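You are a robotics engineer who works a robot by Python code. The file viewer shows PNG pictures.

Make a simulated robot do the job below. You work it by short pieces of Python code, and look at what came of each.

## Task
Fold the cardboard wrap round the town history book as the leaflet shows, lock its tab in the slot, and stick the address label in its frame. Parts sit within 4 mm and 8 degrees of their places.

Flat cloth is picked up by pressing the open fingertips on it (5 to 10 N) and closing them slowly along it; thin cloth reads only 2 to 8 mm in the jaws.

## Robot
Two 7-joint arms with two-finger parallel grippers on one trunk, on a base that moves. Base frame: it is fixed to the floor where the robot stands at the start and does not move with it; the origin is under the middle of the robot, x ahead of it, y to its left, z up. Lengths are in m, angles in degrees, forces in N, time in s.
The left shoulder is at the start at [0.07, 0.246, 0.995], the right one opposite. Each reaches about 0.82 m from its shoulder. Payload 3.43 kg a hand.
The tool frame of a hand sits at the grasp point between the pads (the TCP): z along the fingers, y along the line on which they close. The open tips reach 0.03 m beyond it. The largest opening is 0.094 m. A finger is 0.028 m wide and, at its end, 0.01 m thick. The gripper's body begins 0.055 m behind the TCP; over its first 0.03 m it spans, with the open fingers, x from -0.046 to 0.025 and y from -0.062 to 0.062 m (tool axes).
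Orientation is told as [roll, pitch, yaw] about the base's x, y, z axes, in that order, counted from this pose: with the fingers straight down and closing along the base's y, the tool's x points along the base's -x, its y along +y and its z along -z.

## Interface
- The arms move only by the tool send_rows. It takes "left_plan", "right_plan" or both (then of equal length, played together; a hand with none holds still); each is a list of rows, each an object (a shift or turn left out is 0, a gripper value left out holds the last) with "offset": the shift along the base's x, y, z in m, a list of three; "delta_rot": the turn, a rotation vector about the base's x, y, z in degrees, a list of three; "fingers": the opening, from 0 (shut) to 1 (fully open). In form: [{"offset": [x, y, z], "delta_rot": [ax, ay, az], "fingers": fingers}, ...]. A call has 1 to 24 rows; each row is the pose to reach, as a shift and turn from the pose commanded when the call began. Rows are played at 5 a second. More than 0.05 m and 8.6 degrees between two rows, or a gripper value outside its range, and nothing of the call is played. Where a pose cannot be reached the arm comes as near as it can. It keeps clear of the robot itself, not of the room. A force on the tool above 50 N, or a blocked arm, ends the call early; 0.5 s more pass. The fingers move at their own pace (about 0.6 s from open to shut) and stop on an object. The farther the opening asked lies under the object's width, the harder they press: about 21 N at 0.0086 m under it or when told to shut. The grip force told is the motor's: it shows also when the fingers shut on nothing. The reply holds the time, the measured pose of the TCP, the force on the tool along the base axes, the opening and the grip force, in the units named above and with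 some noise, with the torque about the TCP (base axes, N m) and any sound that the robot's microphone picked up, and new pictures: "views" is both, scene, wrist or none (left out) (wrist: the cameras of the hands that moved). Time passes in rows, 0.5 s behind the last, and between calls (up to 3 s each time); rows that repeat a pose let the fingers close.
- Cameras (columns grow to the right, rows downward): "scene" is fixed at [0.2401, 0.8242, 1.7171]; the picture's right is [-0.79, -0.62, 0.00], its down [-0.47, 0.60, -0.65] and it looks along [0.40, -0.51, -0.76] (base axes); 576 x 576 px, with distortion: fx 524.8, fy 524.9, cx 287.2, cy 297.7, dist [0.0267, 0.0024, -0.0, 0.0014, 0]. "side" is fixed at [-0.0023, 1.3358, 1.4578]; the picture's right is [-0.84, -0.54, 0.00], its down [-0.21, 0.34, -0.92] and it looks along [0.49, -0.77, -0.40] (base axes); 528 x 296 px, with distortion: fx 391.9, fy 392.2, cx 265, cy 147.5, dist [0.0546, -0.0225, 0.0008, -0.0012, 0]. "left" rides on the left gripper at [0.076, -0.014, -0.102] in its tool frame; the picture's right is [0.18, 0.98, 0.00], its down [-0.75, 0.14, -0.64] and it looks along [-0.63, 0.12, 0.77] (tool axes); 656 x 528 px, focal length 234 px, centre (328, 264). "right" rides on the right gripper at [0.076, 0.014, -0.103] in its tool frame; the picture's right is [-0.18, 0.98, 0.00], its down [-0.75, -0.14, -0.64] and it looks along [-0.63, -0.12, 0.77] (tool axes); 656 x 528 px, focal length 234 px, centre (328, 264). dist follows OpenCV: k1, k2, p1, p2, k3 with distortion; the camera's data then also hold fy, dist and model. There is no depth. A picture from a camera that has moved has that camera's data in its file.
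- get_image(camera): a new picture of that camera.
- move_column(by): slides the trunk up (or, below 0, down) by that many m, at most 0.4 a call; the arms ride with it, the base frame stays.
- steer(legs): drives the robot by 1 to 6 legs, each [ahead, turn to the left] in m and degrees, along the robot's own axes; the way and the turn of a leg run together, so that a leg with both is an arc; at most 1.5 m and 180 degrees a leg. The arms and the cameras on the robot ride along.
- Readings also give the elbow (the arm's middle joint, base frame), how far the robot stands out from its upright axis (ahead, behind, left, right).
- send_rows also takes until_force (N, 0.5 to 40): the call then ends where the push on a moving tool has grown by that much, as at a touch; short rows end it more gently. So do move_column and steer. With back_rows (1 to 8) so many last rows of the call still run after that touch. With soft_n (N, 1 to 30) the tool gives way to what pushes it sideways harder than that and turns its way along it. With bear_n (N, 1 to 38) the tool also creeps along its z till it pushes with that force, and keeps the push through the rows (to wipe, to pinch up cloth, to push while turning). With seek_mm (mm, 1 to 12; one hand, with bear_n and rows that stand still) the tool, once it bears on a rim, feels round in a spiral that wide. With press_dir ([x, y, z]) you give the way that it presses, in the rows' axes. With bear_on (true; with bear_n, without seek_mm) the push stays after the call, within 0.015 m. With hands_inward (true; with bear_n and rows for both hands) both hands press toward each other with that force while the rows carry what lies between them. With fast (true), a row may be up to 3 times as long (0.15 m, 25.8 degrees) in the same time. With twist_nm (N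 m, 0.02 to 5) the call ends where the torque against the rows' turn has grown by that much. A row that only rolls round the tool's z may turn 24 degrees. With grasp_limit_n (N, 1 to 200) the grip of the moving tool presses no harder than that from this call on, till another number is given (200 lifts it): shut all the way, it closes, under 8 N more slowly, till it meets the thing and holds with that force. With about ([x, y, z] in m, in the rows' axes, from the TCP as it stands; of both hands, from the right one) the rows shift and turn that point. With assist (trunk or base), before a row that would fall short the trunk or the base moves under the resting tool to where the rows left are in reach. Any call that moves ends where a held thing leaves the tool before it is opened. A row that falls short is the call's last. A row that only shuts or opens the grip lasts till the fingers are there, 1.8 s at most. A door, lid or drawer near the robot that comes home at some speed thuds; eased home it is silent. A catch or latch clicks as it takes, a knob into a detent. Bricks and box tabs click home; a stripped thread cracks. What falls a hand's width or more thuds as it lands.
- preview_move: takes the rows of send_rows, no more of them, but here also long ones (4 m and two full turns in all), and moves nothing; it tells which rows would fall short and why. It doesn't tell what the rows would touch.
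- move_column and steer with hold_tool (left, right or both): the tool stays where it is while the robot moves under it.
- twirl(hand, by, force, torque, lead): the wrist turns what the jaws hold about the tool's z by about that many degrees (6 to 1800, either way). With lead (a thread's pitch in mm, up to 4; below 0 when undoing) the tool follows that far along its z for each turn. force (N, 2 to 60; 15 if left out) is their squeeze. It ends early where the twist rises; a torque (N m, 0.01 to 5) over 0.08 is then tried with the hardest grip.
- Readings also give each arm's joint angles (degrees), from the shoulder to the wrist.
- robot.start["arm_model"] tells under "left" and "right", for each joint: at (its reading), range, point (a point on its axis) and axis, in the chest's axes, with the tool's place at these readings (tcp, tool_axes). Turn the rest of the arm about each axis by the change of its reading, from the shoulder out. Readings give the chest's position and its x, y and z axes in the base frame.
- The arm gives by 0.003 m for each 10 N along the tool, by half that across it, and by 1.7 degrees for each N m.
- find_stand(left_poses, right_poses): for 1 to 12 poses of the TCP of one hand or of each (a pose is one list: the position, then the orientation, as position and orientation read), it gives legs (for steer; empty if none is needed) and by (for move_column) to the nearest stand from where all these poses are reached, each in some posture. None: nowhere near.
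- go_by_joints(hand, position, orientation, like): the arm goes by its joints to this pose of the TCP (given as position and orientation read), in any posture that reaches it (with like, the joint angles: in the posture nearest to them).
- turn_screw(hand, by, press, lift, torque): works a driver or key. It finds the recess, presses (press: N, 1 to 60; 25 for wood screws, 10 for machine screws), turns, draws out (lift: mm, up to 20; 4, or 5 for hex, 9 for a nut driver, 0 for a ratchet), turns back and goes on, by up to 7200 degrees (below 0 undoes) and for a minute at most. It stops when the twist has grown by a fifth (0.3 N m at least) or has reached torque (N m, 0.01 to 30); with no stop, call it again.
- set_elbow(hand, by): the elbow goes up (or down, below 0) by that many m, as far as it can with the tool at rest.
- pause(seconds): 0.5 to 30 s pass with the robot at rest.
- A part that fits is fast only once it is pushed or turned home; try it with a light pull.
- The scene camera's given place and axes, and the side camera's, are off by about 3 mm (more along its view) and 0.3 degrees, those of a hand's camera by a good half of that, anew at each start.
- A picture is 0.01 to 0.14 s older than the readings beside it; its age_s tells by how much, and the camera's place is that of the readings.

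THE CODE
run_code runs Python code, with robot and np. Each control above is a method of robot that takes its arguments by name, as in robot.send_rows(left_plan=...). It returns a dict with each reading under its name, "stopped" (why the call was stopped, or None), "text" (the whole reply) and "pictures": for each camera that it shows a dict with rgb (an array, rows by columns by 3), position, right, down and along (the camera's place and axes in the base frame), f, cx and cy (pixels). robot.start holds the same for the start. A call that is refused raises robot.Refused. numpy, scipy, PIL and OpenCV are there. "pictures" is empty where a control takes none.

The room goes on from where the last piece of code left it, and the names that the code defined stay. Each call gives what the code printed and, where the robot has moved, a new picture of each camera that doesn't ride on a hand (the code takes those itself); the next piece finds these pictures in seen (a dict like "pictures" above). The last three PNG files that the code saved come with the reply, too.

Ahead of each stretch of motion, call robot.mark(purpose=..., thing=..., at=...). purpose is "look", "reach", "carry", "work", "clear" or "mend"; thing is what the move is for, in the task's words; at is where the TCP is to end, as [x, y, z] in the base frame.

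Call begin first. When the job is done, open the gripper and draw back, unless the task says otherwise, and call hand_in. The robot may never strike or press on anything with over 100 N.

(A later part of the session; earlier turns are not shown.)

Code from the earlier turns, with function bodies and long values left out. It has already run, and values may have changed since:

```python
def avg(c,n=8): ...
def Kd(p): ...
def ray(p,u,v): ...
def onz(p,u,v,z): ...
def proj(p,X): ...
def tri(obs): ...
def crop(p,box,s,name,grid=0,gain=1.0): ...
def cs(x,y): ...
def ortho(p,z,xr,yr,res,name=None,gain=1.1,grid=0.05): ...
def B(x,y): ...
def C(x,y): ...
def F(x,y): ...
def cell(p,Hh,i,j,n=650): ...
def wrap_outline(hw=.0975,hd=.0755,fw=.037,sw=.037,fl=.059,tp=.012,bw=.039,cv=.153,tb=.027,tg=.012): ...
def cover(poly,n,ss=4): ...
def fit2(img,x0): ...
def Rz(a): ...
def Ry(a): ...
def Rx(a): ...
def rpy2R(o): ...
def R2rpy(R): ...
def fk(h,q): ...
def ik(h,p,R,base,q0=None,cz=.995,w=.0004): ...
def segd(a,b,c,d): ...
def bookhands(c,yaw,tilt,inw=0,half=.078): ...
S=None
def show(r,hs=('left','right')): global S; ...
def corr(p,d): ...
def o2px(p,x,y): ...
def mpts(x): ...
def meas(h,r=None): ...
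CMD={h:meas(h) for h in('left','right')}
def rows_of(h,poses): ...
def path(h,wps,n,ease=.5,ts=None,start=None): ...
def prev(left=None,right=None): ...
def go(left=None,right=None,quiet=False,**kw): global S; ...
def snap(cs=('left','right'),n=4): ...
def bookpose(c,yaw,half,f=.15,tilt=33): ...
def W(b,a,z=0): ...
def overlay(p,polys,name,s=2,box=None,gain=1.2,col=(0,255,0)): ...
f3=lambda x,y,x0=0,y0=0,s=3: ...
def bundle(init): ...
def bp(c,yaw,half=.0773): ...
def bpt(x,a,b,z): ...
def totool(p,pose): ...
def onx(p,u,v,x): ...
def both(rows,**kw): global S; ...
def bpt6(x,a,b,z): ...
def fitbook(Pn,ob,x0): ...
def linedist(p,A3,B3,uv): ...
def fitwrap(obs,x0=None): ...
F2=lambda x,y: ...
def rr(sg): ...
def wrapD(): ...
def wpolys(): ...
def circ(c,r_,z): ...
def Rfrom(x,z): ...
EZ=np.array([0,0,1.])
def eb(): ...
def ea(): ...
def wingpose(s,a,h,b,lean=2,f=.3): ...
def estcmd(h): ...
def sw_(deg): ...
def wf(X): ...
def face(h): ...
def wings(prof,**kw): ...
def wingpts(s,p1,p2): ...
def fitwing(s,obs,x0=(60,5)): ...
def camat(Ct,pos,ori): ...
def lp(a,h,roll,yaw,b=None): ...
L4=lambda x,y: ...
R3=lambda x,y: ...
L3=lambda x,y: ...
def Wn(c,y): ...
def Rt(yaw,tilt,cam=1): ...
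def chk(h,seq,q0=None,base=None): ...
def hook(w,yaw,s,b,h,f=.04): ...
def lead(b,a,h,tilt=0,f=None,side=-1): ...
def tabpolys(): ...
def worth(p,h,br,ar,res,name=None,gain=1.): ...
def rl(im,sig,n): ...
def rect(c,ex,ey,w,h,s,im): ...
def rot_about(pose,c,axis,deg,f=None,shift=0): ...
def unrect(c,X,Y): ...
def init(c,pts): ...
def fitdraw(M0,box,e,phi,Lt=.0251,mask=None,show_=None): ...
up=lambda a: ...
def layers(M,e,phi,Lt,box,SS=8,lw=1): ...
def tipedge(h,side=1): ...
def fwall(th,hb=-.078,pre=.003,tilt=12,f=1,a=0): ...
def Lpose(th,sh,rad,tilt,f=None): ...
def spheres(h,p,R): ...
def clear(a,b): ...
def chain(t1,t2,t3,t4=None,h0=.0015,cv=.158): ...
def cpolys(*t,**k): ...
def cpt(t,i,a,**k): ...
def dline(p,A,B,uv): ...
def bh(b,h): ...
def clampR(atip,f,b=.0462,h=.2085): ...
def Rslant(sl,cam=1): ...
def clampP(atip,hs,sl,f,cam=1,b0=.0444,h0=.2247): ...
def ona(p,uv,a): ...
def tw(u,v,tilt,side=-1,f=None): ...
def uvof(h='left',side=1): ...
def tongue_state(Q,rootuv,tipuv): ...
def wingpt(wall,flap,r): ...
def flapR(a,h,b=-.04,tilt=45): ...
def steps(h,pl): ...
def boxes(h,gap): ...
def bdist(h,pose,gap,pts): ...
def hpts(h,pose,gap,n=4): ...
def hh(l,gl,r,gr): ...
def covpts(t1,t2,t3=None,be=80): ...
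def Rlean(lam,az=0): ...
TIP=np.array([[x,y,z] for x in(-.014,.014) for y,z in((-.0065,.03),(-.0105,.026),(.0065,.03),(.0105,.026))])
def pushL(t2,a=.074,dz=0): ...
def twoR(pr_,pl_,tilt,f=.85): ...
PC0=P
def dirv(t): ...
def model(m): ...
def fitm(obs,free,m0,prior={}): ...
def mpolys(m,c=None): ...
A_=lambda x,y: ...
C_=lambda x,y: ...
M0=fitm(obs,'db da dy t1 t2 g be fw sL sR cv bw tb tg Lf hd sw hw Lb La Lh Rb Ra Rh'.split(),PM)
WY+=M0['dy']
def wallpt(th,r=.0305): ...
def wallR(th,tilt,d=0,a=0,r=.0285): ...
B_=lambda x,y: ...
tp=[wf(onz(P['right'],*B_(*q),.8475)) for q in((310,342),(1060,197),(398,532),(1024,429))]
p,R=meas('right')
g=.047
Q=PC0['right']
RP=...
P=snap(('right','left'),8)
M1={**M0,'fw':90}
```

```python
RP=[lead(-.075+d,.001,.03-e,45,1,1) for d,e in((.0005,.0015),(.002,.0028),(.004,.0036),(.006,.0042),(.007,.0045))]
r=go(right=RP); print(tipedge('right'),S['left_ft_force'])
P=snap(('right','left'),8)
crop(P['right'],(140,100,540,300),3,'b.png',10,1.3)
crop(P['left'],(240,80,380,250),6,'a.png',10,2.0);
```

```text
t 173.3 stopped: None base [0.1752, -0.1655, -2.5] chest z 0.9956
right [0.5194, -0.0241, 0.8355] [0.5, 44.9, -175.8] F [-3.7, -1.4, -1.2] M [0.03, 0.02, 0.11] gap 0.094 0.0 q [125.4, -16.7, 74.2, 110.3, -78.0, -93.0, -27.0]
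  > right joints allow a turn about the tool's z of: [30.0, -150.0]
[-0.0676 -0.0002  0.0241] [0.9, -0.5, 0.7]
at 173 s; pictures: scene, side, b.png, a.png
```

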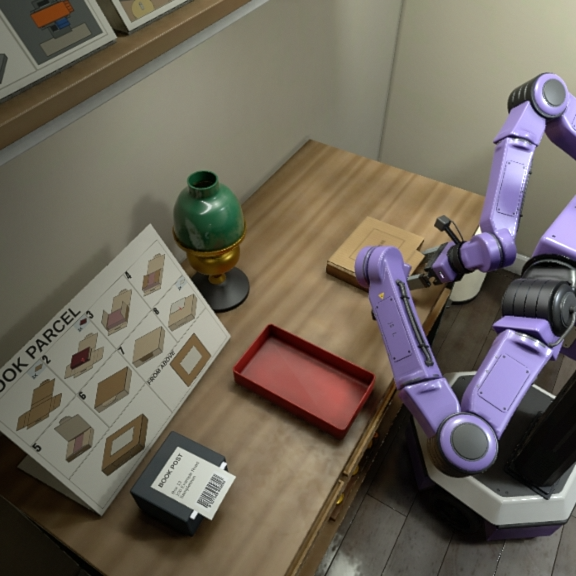

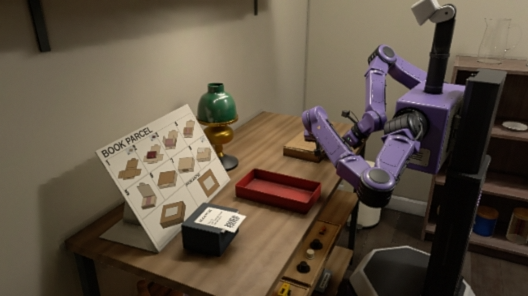

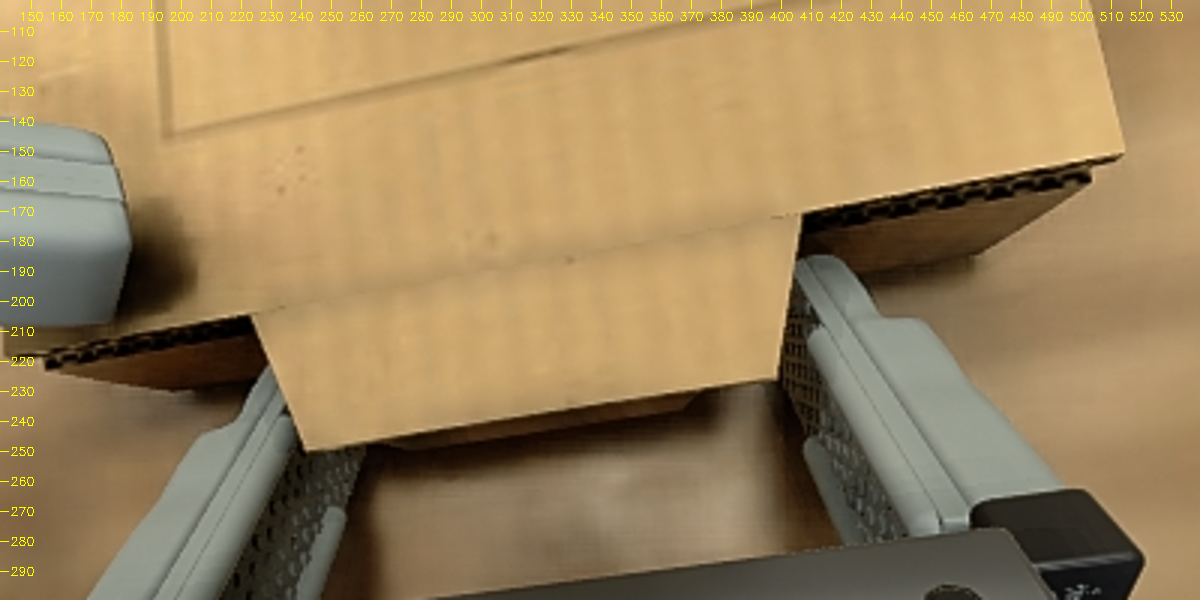

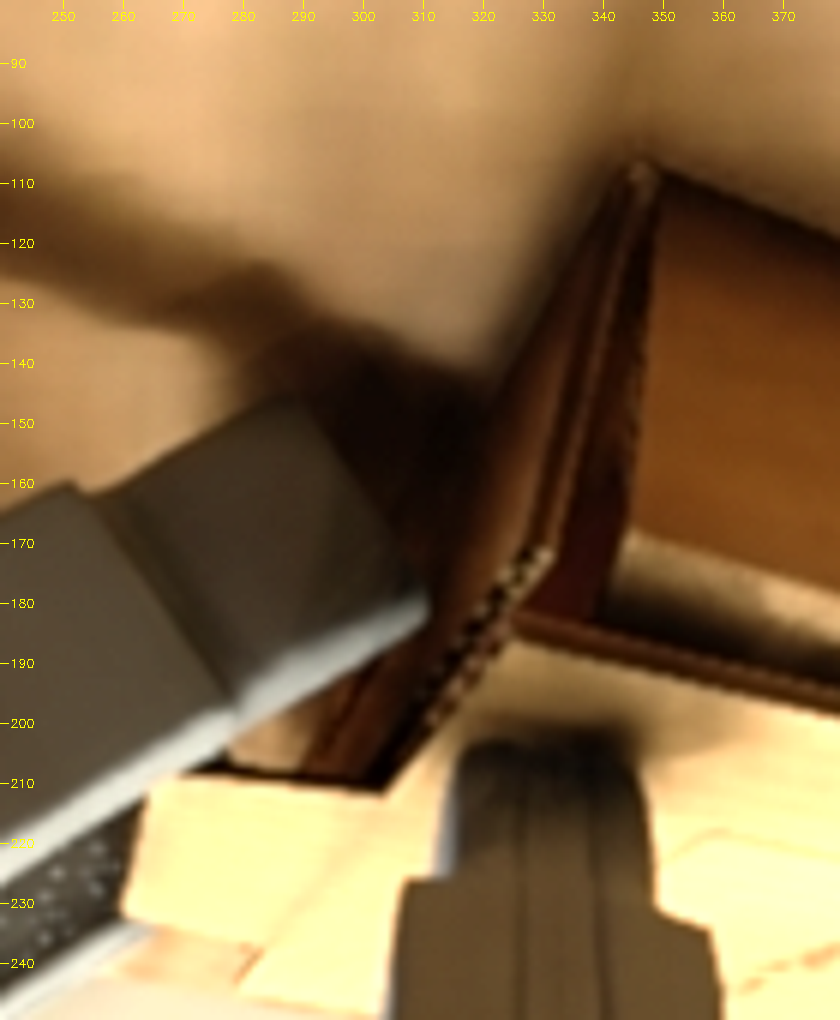

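```python
A_=lambda x,y:f3(x,y,240,80,6); B_=lambda x,y:f3(x,y,140,100,3)
l,r_=P['left'],P['right']
obs=[('L',l,n,A_(*q)) for n,q in dict(cfLo=(512,638),trLo=(383,797),teRo=(120,912),trRo=(262,945),cfRo=(237,990),f1Li=(553,553),f1Lo=(527,548),f0Lm=(636,172),w0Lf=(662,168),w1Lf=(632,530)).items()]
obs+=[('R',r_,n,B_(*q)) for n,q in dict(trLo=(251,314),teLo=(305,451),teRo=(777,379),trRo=(802,214),cfRo=(1124,152),f1Ro=(1091,181),f1Ri=(1090,167),f1Lo=(46,369),f1Li=(44,358),f0Ro=(975,253),gtRo=(686,409)).items()]
M1=fitm(obs,'db da dy t1 t2 g be fw sL Lf Lb La Lh Rb Ra Rh'.split(),{**M0,'fw':82,'db':.014},{'Lf':.001})
D=model(M1); print({k:wf(D[k]).tolist() for k in('cfLi','cfLo','f1Li','f1Lo','cfRi','f1Ri','w1Lf')})
overlay(l,mpolys(M1,'L'),'a.png',s=7,box=(250,90,380,250),gain=2.2)
p,R=meas('left'); print([wf(p+R@t).round(4) for t in TIP[4:]])
```

```text
{'db': ((0.0142), 0.0018), 'da': ((0.0), 0.0016), 'dy': ((0.3), 0.1), 't1': ((90.9), 0.6), 't2': ((177.9), 0.2), 'g': ((1.6), 1.2), 'be': ((96.5), 2.5), 'fw': ((82.0), 0.6), 'sL': ((84.5), 1.5), 'Lf': ((0.0389), 0.0006), 'Lb': ((0.0016), 0.0017), 'La': ((-0.0004), 0.0015), 'Lh': ((0.0015), 0.001), 'Rb': ((-0.0016), 0.0017), 'Ra': ((0.0004), 0.0015), 'Rh': ((0.0014), 0.0006)}
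[('Lf0Lm', 2.0, 1.3), ('Lw0Lf', -0.5, -1.4), ('Rf0Ro', 1.4, -1.1), ('RgtRo', -2.3, 0.1)]
{'cfLi': [-0.0694, 0.0959, 0.0453], 'cfLo': [-0.0693, 0.0959, 0.0483], 'f1Li': [-0.0664, 0.0959, 0.0403], 'f1Lo': [-0.0693, 0.0959, 0.0399], 'cfRi': [-0.0682, -0.0968, 0.0453], 'f1Ri': [-0.0653, -0.0968, 0.0403], 'w1Lf': [-0.062, 0.1008, 0.0382]}
[array([-0.0643,  0.0756,  0.0486]), array([-0.0688,  0.0775,  0.0515]), array([-0.0516,  0.0782,  0.0485]), array([-0.0482,  0.0817,  0.0514])]
at 173 s; pictures: a.png
```

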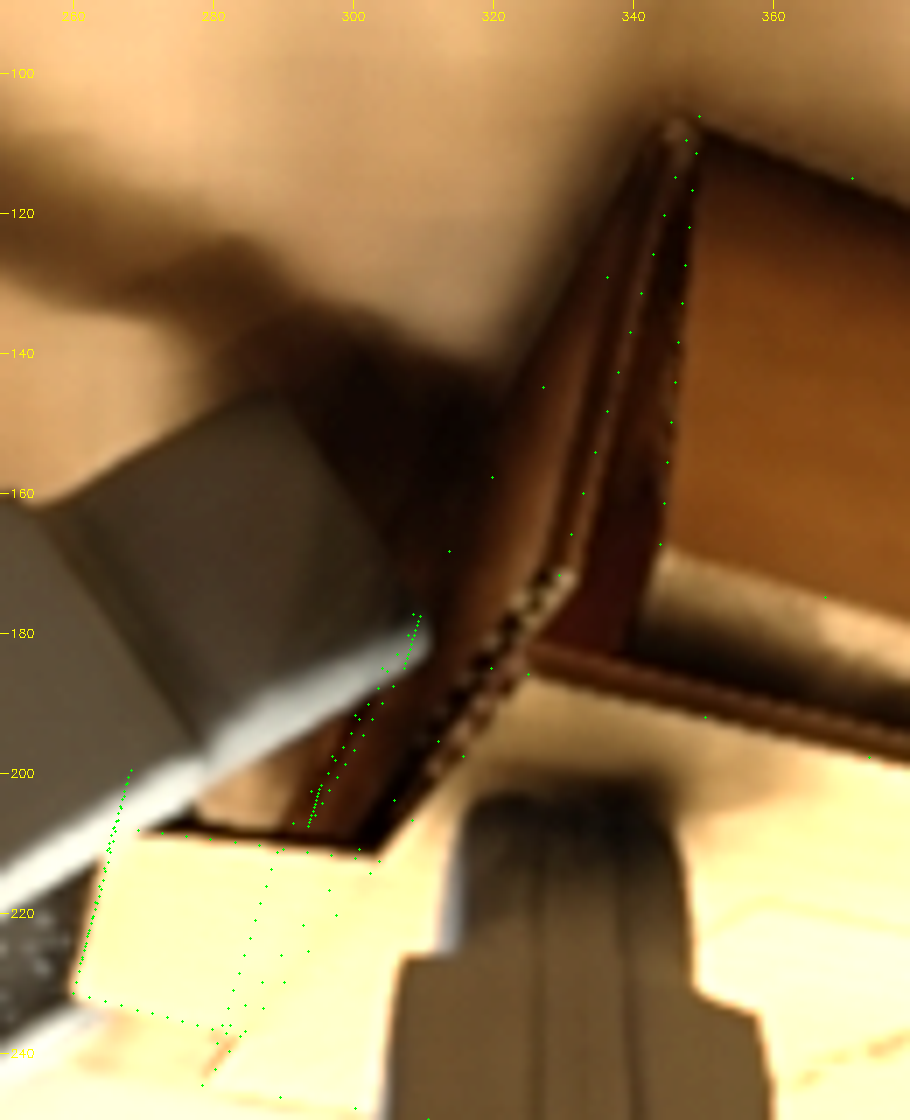

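```python
p0,Ra=CMD['left']
LP=[(p0-EZ*d,Ra,None) for d in(.002,.0045,.007,.0085,.009,.009,.009)]
robot.mark(purpose='work',thing='cover of the wrap',at=[float(v) for v in LP[-1][0]])
r=go(left=LP,until_force=12); print(S['right_ft_force'],tipedge('right'))
p,R=meas('left'); print([wf(p+R@t).round(4) for t in TIP[4::2]],(p-CMD['left'][0]).round(4))
P=snap(('right','left'),8)
crop(P['right'],(140,100,540,300),3,'b.png',10,1.3)
crop(P['left'],(240,70,380,250),6,'a.png',10,2.0);
```

```text
t 175.2 stopped: stopped in row 7 (left hand): the force on the tool changed by as much as was asked; the commanded pose now lies on the row's line, as far along as the tool got base [0.1752, -0.1655, -2.5] chest z 0.9955
left [0.5534, 0.0664, 0.8744] [0.0, -43.7, -75.2] F [-0.3, -0.9, 2.0] M [-0.08, -0.04, 0.01] gap 0.0 16.5 q [147.1, 109.1, 41.8, 137.3, -44.5, -85.0, -13.7]
  > left joints allow a turn about the tool's z of: [170.0, -190.0]
  > stopped in row 7 (left hand): the force on the tool changed by as much as was asked; the commanded pose now lies on the row's line, as far along as the tool got
[-1.7, -0.3, -1.9] [-0.0661  0.0002  0.0254]
[array([-0.0638,  0.0762,  0.043 ]), array([-0.051 ,  0.0788,  0.043 ])] [0. 0. 0.]
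at 175 s; pictures: scene, side, b.png, a.png
```

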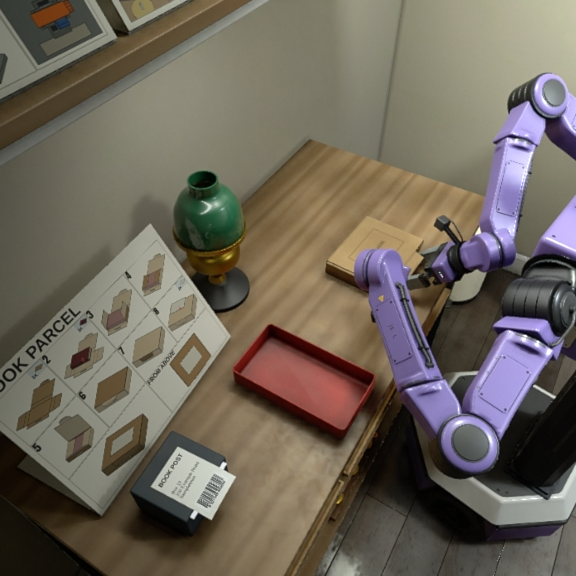

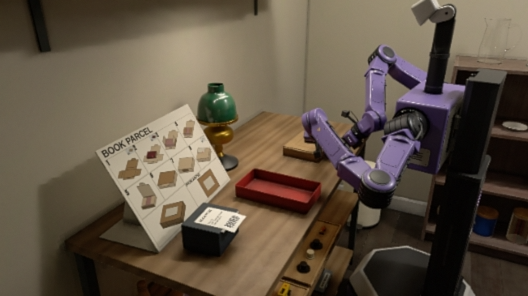

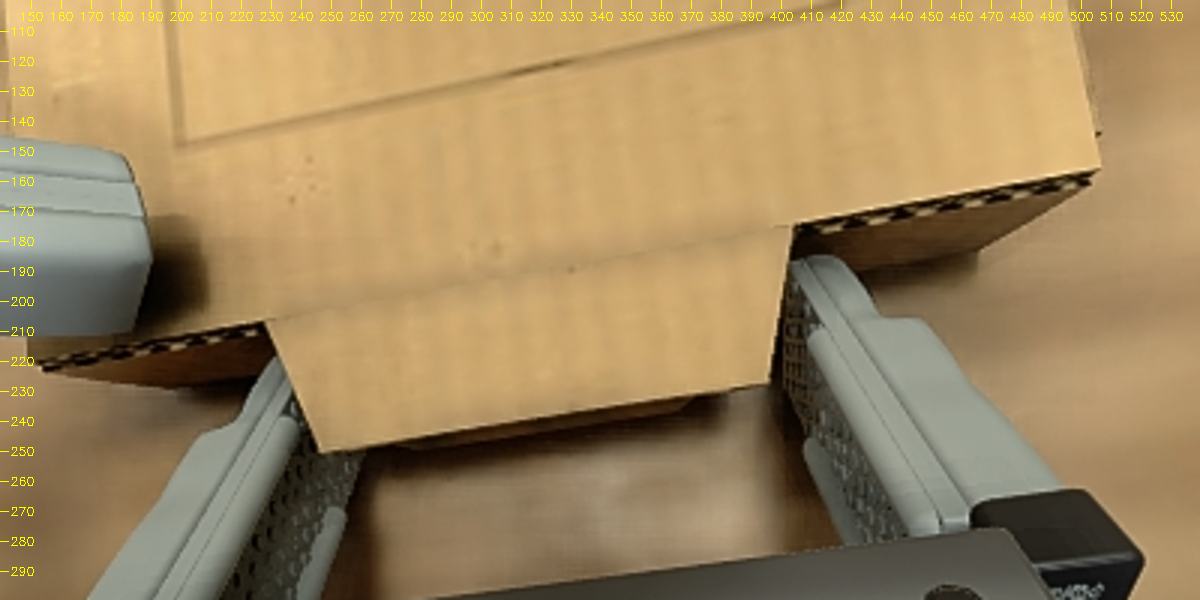

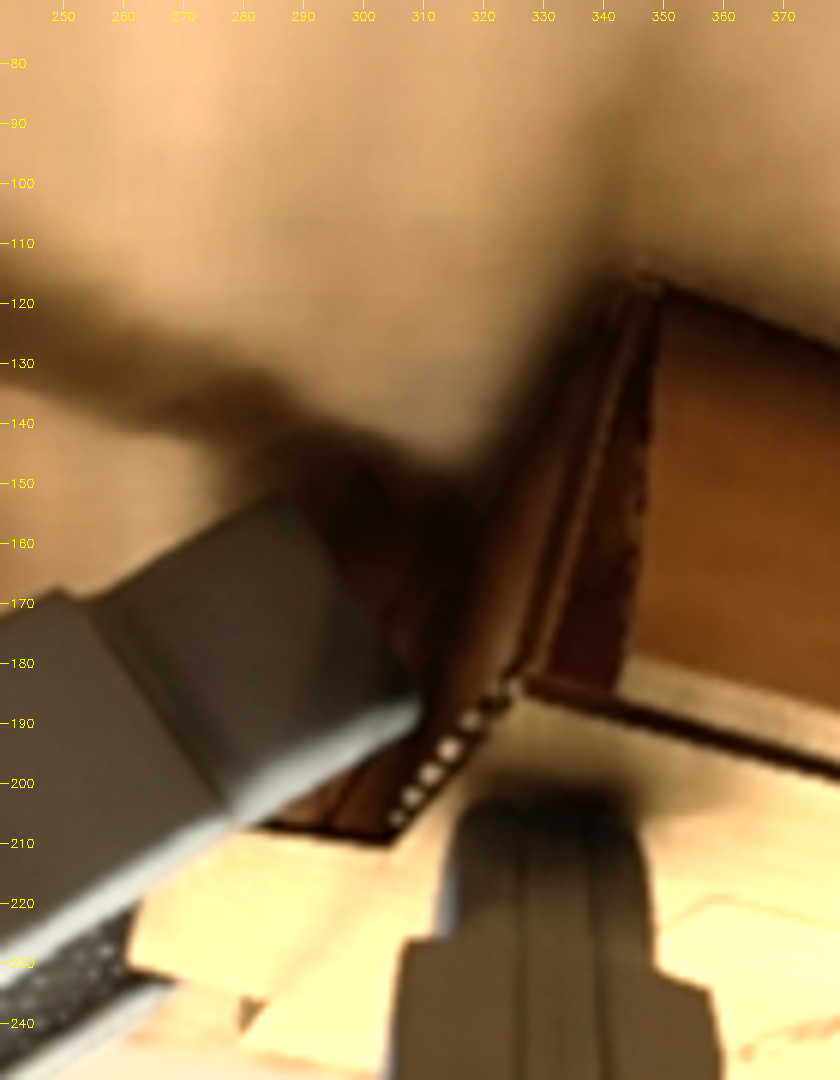

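```python
p0,Ra=CMD['left']
r=go(left=[(p0,Ra,None)]*3,bear_n=8,press_dir=[0,0,-1],bear_on=True)
RP=[lead(-.068+d,.001,.0255+e,45,1,1) for d,e in((.002,.001),(.004,.002),(.006,.0027),(.0075,.003),(.0085,.003),(.0085,.003))]
robot.mark(purpose='work',thing='front wall of the wrap',at=[float(v) for v in RP[-1][0]])
r=go(right=RP); print(tipedge('right'),S['left_ft_force'])
p,R=meas('left'); print([wf(p+R@t).round(4) for t in TIP[4::2]])
P=snap(('right','left'),8)
crop(P['right'],(140,100,540,300),3,'b.png',10,1.3)
crop(P['left'],(240,70,380,250),6,'a.png',10,2.0);
```

```text
t 176.0 stopped: None base [0.1752, -0.1655, -2.5] chest z 0.9958
left [0.5534, 0.0665, 0.8742] [0.3, -43.8, -75.2] F [1.6, -0.6, 7.5] M [-0.08, -0.06, -0.01] gap 0.0 16.5 q [147.0, 109.3, 41.8, 137.3, -44.8, -84.9, -14.0]
  > left joints allow a turn about the tool's z of: [170.0, -190.0]
t 177.3 stopped: None base [0.1752, -0.1655, -2.5] chest z 0.9942
right [0.5255, -0.0244, 0.8404] [0.5, 44.8, -175.4] F [-9.1, -1.8, -0.4] M [-0.03, 0.09, 0.36] gap 0.0939 0.1 q [125.1, -15.9, 74.1, 109.9, -78.5, -92.4, -28.9]
  > right joints allow a turn about the tool's z of: [50.0, -140.0]
[-0.0616 -0.0007  0.029 ] [4.6, -0.1, 7.8]
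[array([-0.0626,  0.0773,  0.0411]), array([-0.0498,  0.08  ,  0.0412])]
at 177 s; pictures: scene, side, b.png, a.png
```

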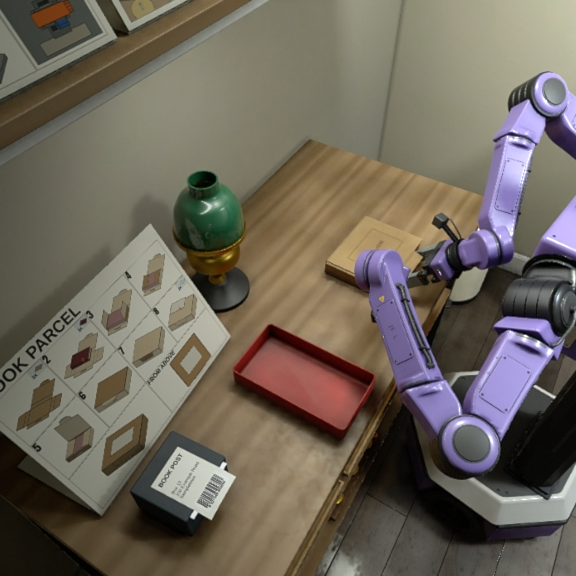

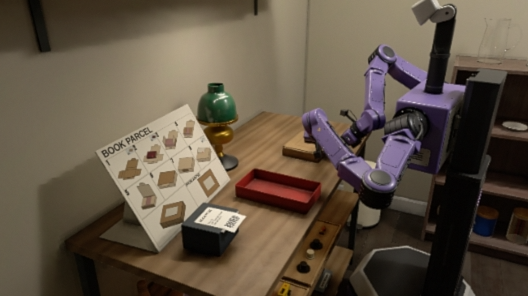

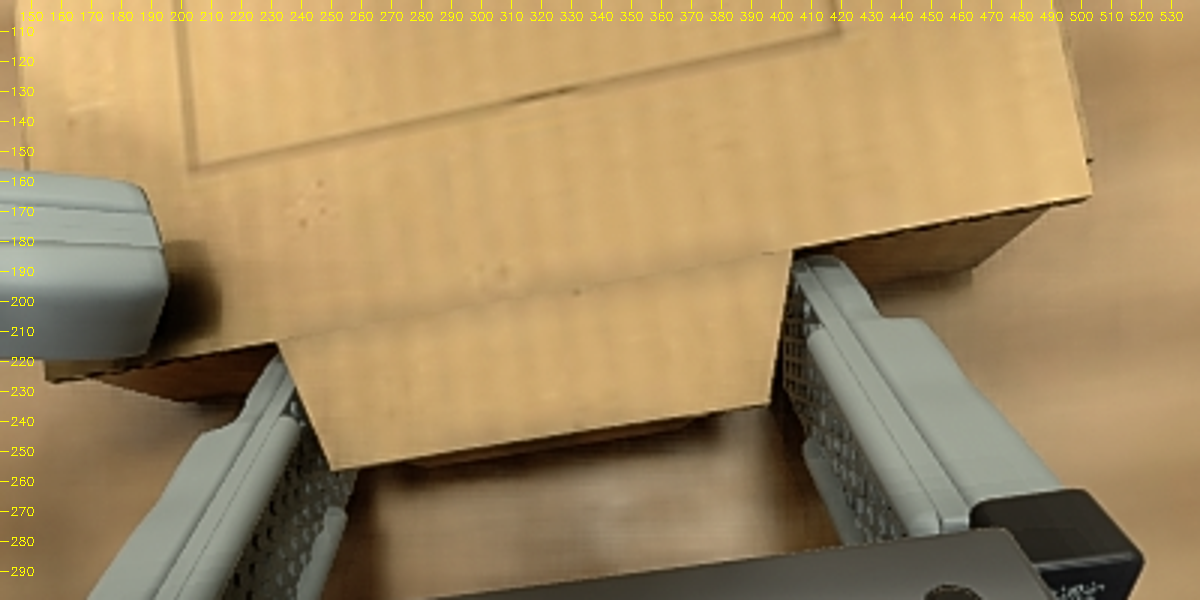

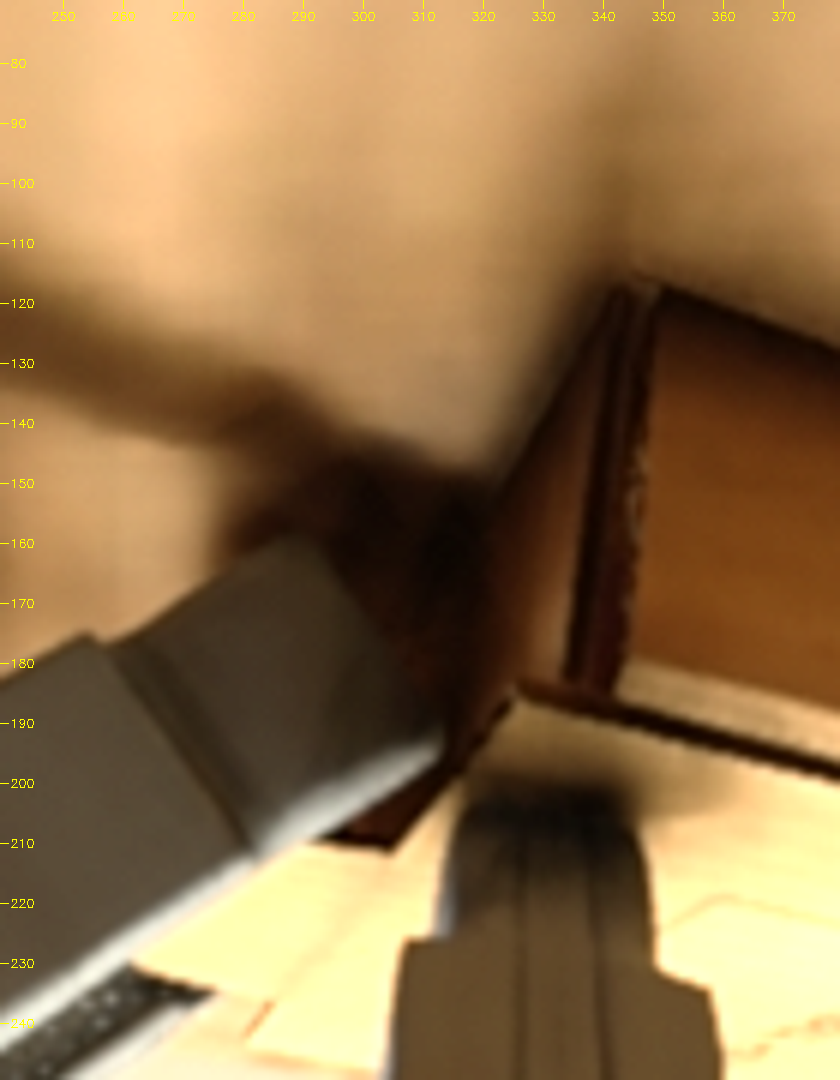

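```python
RP=[lead(-.0575,.001,.0285,45,1,1)]*2
WC=W(.0155,0,0); WY+=.3; M1.update(db=0,da=0,dy=0)
RP+=path('right',[lead(-.09,.001,.029,44,1,1),lead(-.104,.001,.04,35,1,1),lead(-.106,0,.059,25,1,1)],7,ease=.4,ts=[.33,.62,1],start=RP[-1][:2])
RP+=[lead(-.105,0,.06,22,.42,1),lead(-.104,0,.058,20,.42,1),lead(-.1035,0,.054,20,.42,1)]
print(steps('right',RP)); prev(right=RP)
robot.mark(purpose='reach',thing='tab of the wrap',at=[float(v) for v in RP[-1][0]])
r=go(right=RP); print(tipedge('right'),S['left_ft_force'])
P=snap(('right','left'),10)
crop(P['right'],(140,100,540,300),3,'b.png',10,1.3)
crop(P['left'],(240,70,380,250),6,'a.png',10,2.0);
```

```text
(np.float64(0.013), np.float64(5.3))
preview: every row is in reach
t 180.6 stopped: None base [0.1752, -0.1655, -2.5] chest z 0.9948
right [0.5074, -0.0288, 0.8768] [0.3, 20.1, -175.8] F [0.4, -0.7, 0.4] M [-0.01, 0.01, 0.01] gap 0.0389 0.1 q [119.5, -7.1, 83.5, 103.1, -54.9, -94.0, -48.8]
  > right joints allow a turn about the tool's z of: [150.0, -160.0]
[-0.1031 -0.0037  0.0534] [1.1, -0.8, 7.8]
at 181 s; pictures: scene, side, b.png, a.png
```

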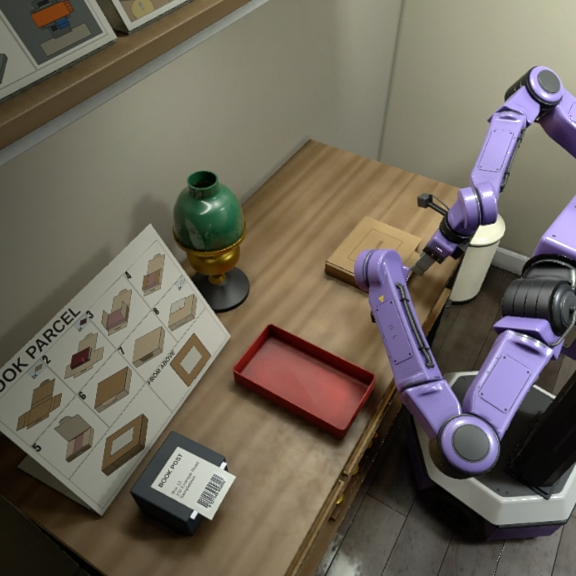

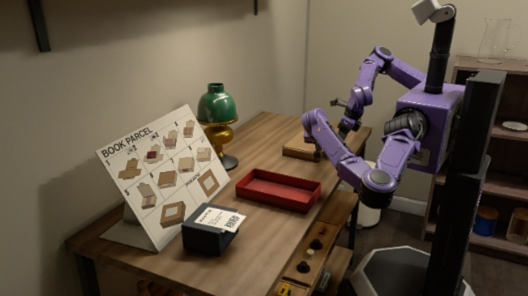

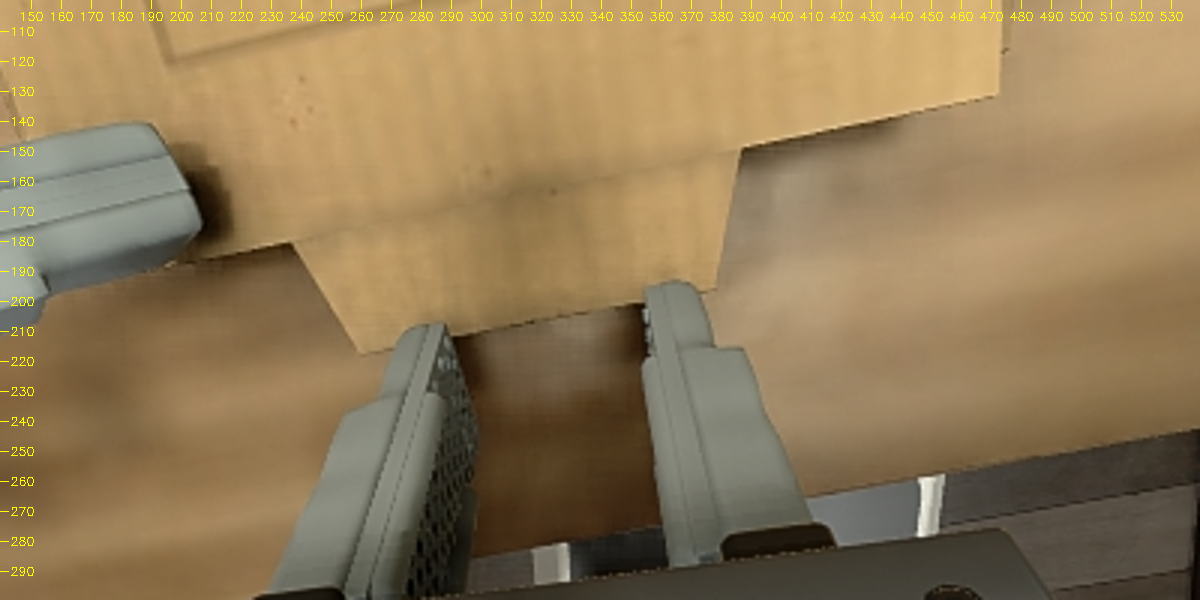

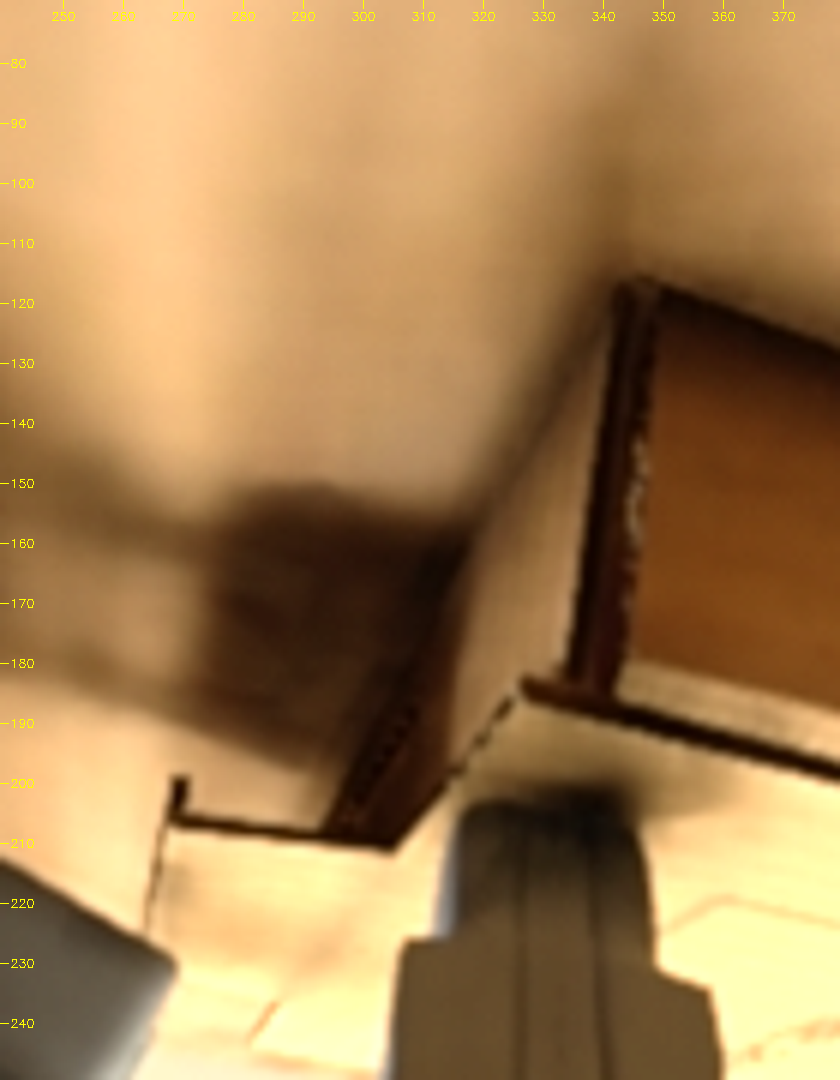

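```python
A_=lambda x,y:f3(x,y,240,70,6); B_=lambda x,y:f3(x,y,140,100,3)
l,r_=P['left'],P['right']
obs=[('L',l,n,A_(*q)) for n,q in dict(cfLo=(518,697),trLo=(393,855),teLo=(168,822),trRo=(277,1003),cfRo=(247,1045),gtLm=(181,776),f0Lo=(617,285),w0Lf=(660,283),w1Lf=(625,655)).items()]
obs+=[('R',r_,n,B_(*q)) for n,q in dict(trLo=(292,243),teLo=(359,353),teRo=(717,288),trRo=(742,148),cfRo=(999,95),w1Rf=(1009,48)).items()]
M2=fitm(obs,'db da dy t1 t2 g be sL sR Lb La Lh Rb Ra Rh'.split(),{**M1,'fw':88,'t2':180})
D=model(M2); print({k:wf(D[k]).tolist() for k in('cfLm','cfRm','teLm','gtLm','f1Li','s0Lo','s1Lo')})
ov=mpolys(M2,'L'); overlay(l,[ov[i] for i in(2,3,4)],'a.png',s=9,box=(260,105,360,225),gain=3.2)
crop(l,(285,165,335,220),18,'b.png',5,5);
```

```text
{'db': ((0.0033), 0.0016), 'da': ((0.0019), 0.0016), 'dy': ((1.0), 0.1), 't1': ((91.1), 0.5), 't2': ((180.4), 0.3), 'g': ((0.3), 1.1), 'be': ((95.2), 3.4), 'sL': ((83.8), 1.4), 'sR': ((86.9), 0.9), 'Lb': ((0.0011), 0.0016), 'La': ((-0.0), 0.0015), 'Lh': ((0.0003), 0.001), 'Rb': ((-0.0011), 0.0016), 'Ra': ((0.0), 0.0015), 'Rh': ((0.001), 0.0009)}
[('Lf0Lo', 2.0, 1.3)]
{'cfLm': [-0.0816, 0.0967, 0.0401], 'cfRm': [-0.0782, -0.0959, 0.0401], 'teLm': [-0.1065, 0.0399, 0.0398], 'gtLm': [-0.1052, 0.0246, 0.0293], 'f1Li': [-0.0743, 0.0969, 0.0405], 's0Lo': [-0.0752, 0.0302, 0.0124], 's1Lo': [-0.0754, 0.0302, 0.0191]}
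at 181 s; pictures: a.png, b.png
```

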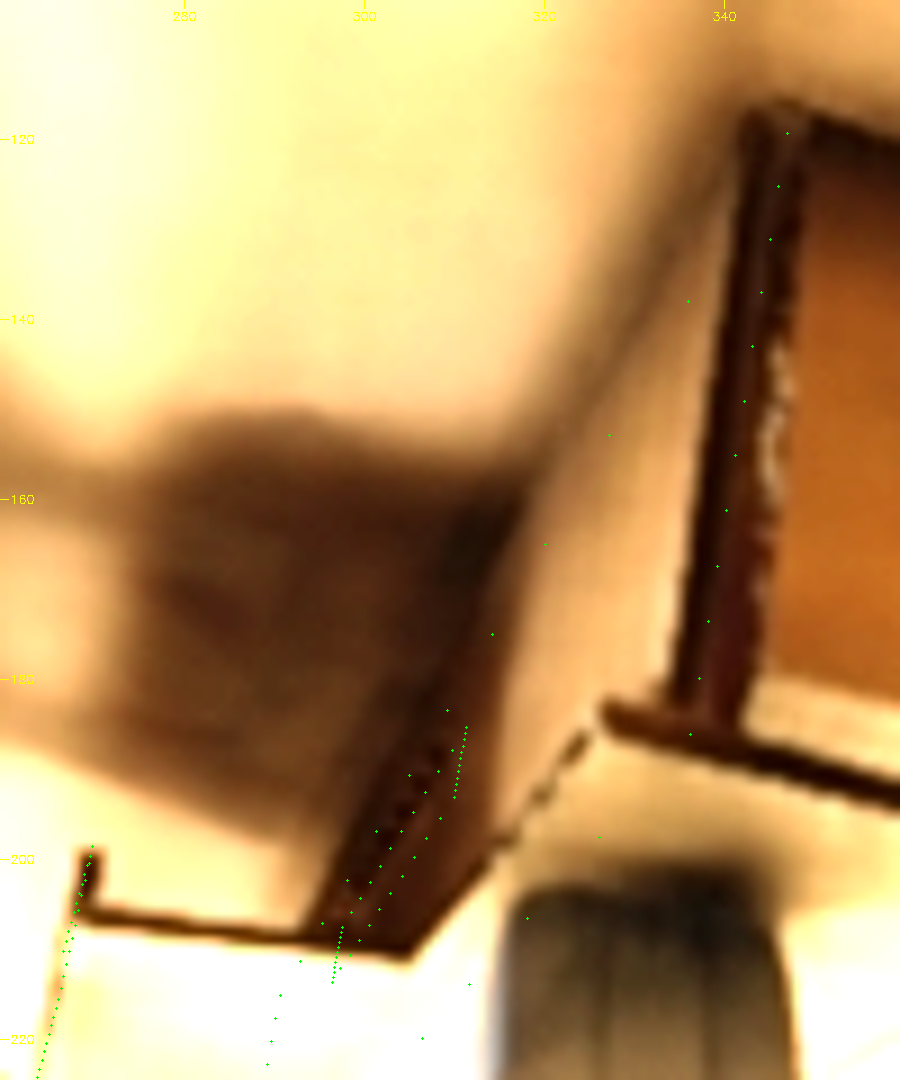

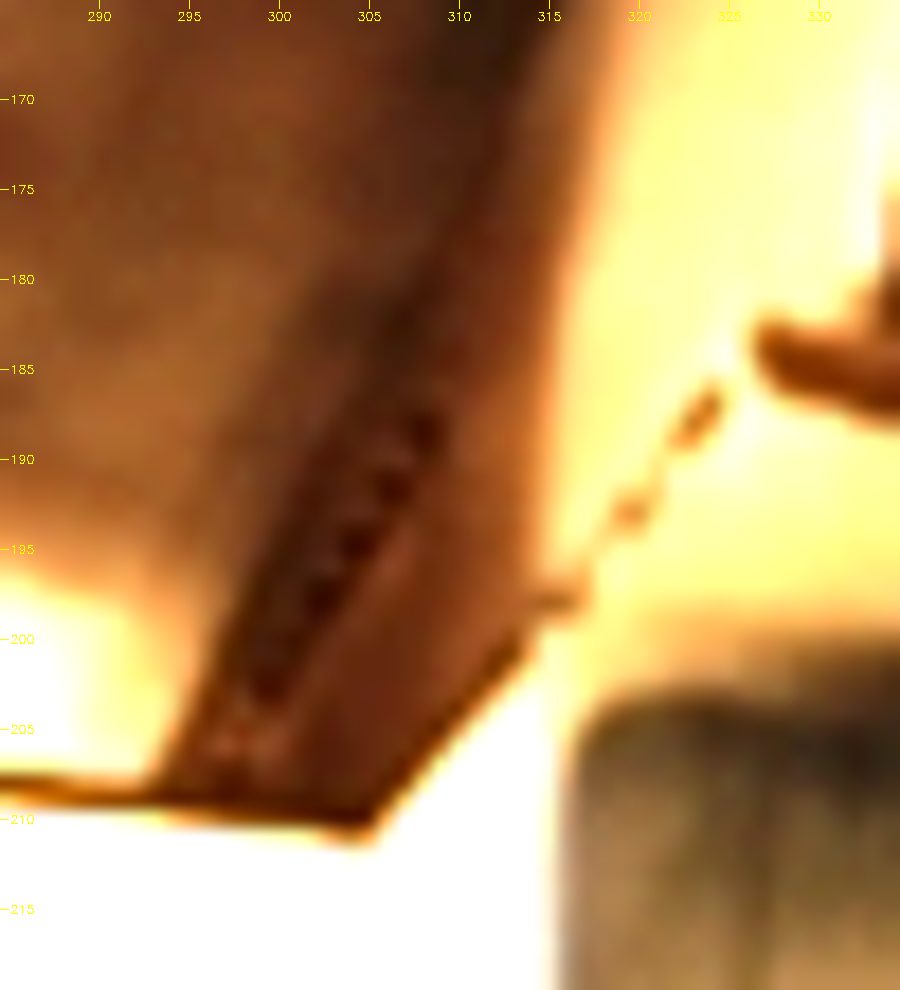

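```python
WC=W(M2['db'],M2['da'],0); WY+=M2['dy']; M2.update(db=0,da=0,dy=0)
HT=np.array([-.083,.0395])
def tabR(g,r=.020,pre=.0012,tilt=20,off=(0,0)):
    t=np.radians(g); u=np.array([-np.cos(t),-np.sin(t)]); nn=np.array([-np.sin(t),np.cos(t)])
    q=HT+r*u+nn*(.0015+(.0259-r)*np.tan(np.radians(max(0,tilt-g)))-pre)+off
    return lead(q[0],.002,q[1],tilt,None,1)
RP=[lead(-.1035,.002,.048,20,None,1)]+[tabR(g,pre=p) for g,p in((0,0),(8,.0005),(18,.001),(30,.0012),(42,.0014),(53,.0015),(61,.0015),(66,.0015))]
robot.mark(purpose='work',thing='tab of the wrap',at=[float(v) for v in tabR(95)[0]])
r=go(right=RP); print(tipedge('right'),S['left_ft_force'])
P=snap(('right','left'),12)
crop(P['right'],(200,130,440,260),5,'b.png',10,1.3)
crop(P['left'],(265,150,345,225),13,'a.png',5,3.2);
```

```text
t 183.0 stopped: None base [0.1752, -0.1655, -2.5] chest z 0.9946
right [0.52, -0.0245, 0.8448] [0.3, 19.9, -174.7] F [-4.5, -0.9, 2.1] M [-0.01, 0.05, -0.08] gap 0.0389 0.1 q [115.1, -8.2, 80.3, 101.5, -60.4, -91.4, -50.8]
  > right joints allow a turn about the tool's z of: [130.0, -130.0]
[-0.0936  0.      0.0214] [3.1, -0.5, 8.0]
at 183 s; pictures: scene, side, b.png, a.png
```

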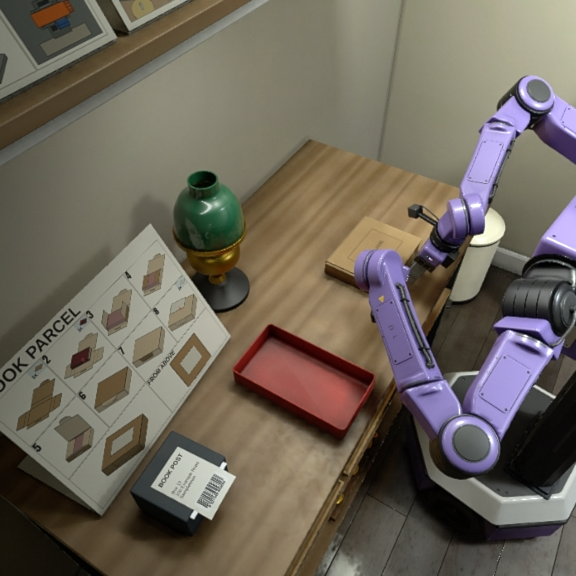

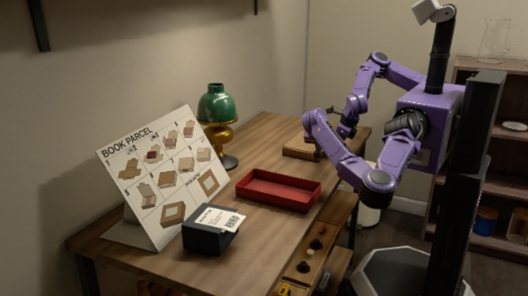

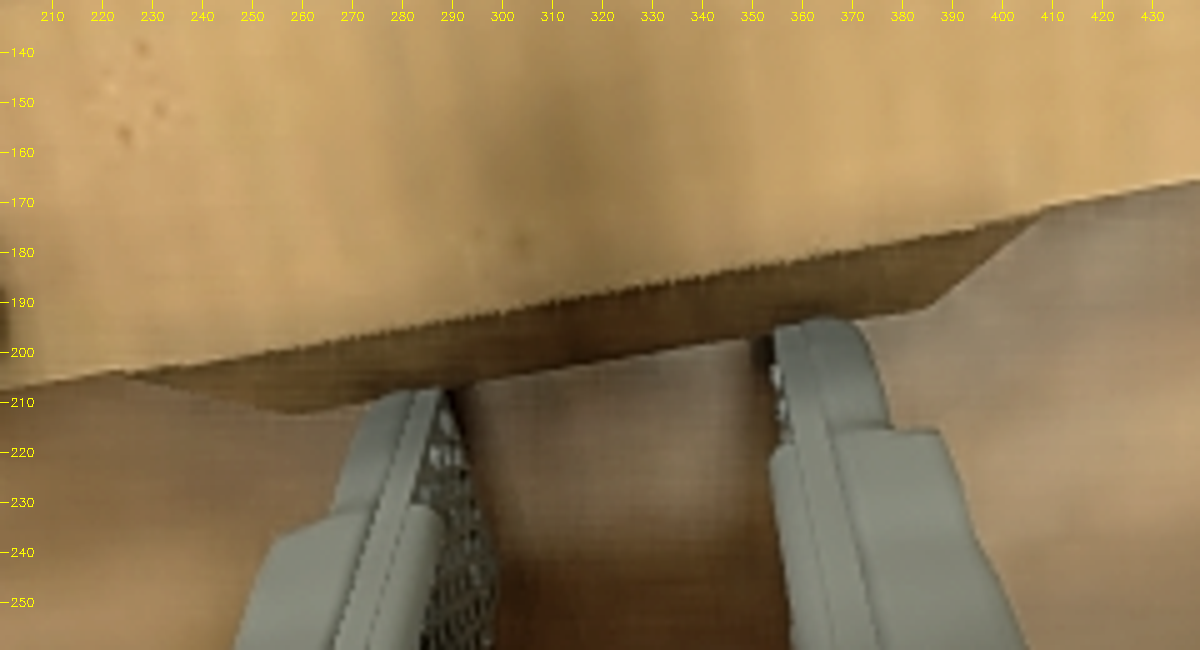

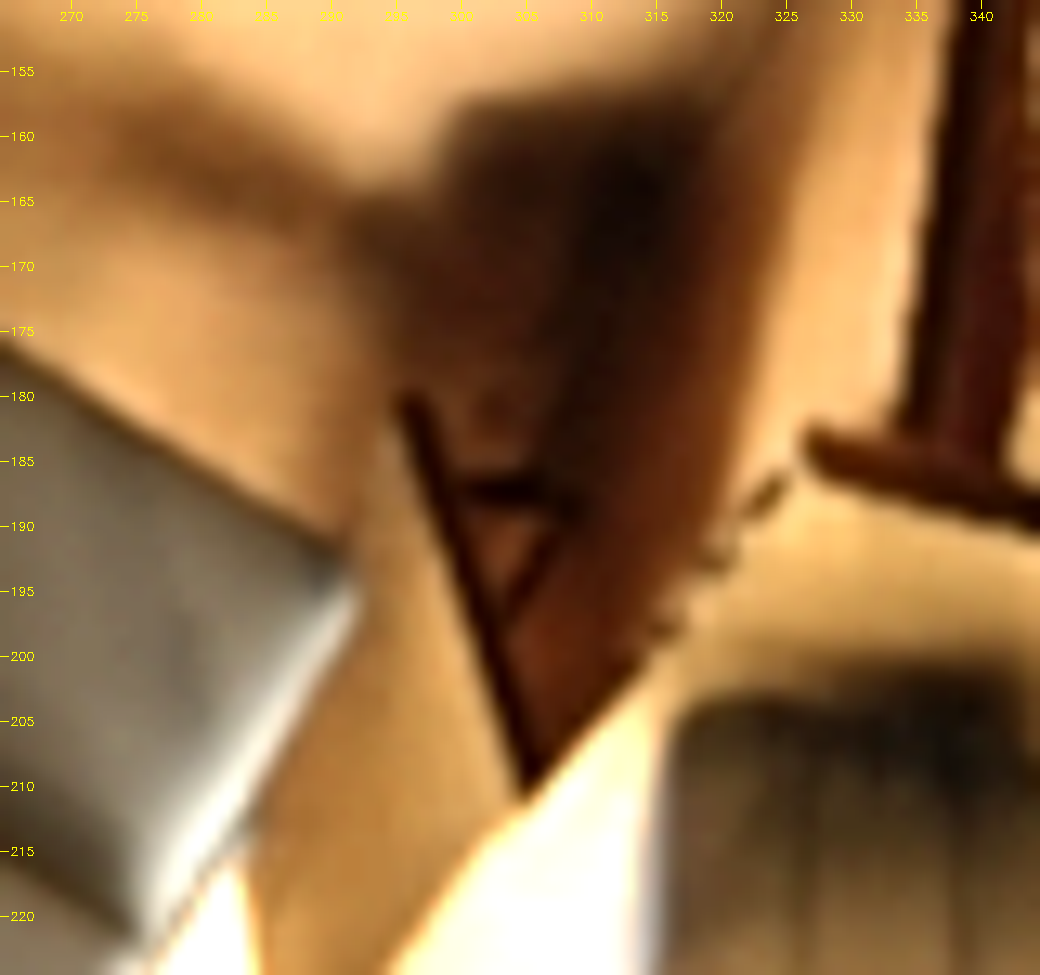

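```python
A_=lambda x,y:f3(x,y,265,150,13); B_=lambda x,y:f3(x,y,200,130,5)
l,r_=P['left'],P['right']
obs=[('L',l,n,A_(*q)) for n,q in dict(cfLo=(802,452),trLo=(520,800),teLm=(410,398),gtLm=(545,490)).items()]
obs+=[('R',r_,n,B_(*q)) for n,q in dict(trLo=(112,372),teLo=(285,414),teRo=(932,308),trRo=(1045,208)).items()]
M3=fitm(obs,'db da t2 g be Lb La Lh Rb Ra Rh'.split(),{**M2,'g':66},{'t2':.3})
D=model(M3); print({k:wf(D[k]).tolist() for k in('cfLm','teLm','gtLm','gtLo','gtLi','s0Lo','s1Lo')})
ov=mpolys(M3,'L'); overlay(l,[ov[i] for i in(1,2,4)],'a.png',s=13,box=(265,150,345,225),gain=3.2)
```

```text
{'db': ((0.0011), 0.0017), 'da': ((0.0), 0.0018), 't2': ((180.3), 0.3), 'g': ((68.9), 0.8), 'be': ((96.0), 4.0), 'Lb': ((0.0015), 0.0017), 'La': ((0.0), 0.0018), 'Lh': ((0.0006), 0.0011), 'Rb': ((-0.0015), 0.0017), 'Ra': ((-0.0), 0.0018), 'Rh': ((-0.0012), 0.0009)}
[('LcfLo', 0.6, 1.4)]
{'cfLm': [-0.082, 0.0964, 0.0402], 'teLm': [-0.0912, 0.04, 0.0159], 'gtLm': [-0.0811, 0.0246, 0.0133], 'gtLo': [-0.0815, 0.0246, 0.0118], 'gtLi': [-0.0807, 0.0246, 0.0147], 's0Lo': [-0.0768, 0.0297, 0.0124], 's1Lo': [-0.077, 0.0297, 0.0191]}
at 183 s; pictures: a.png
```

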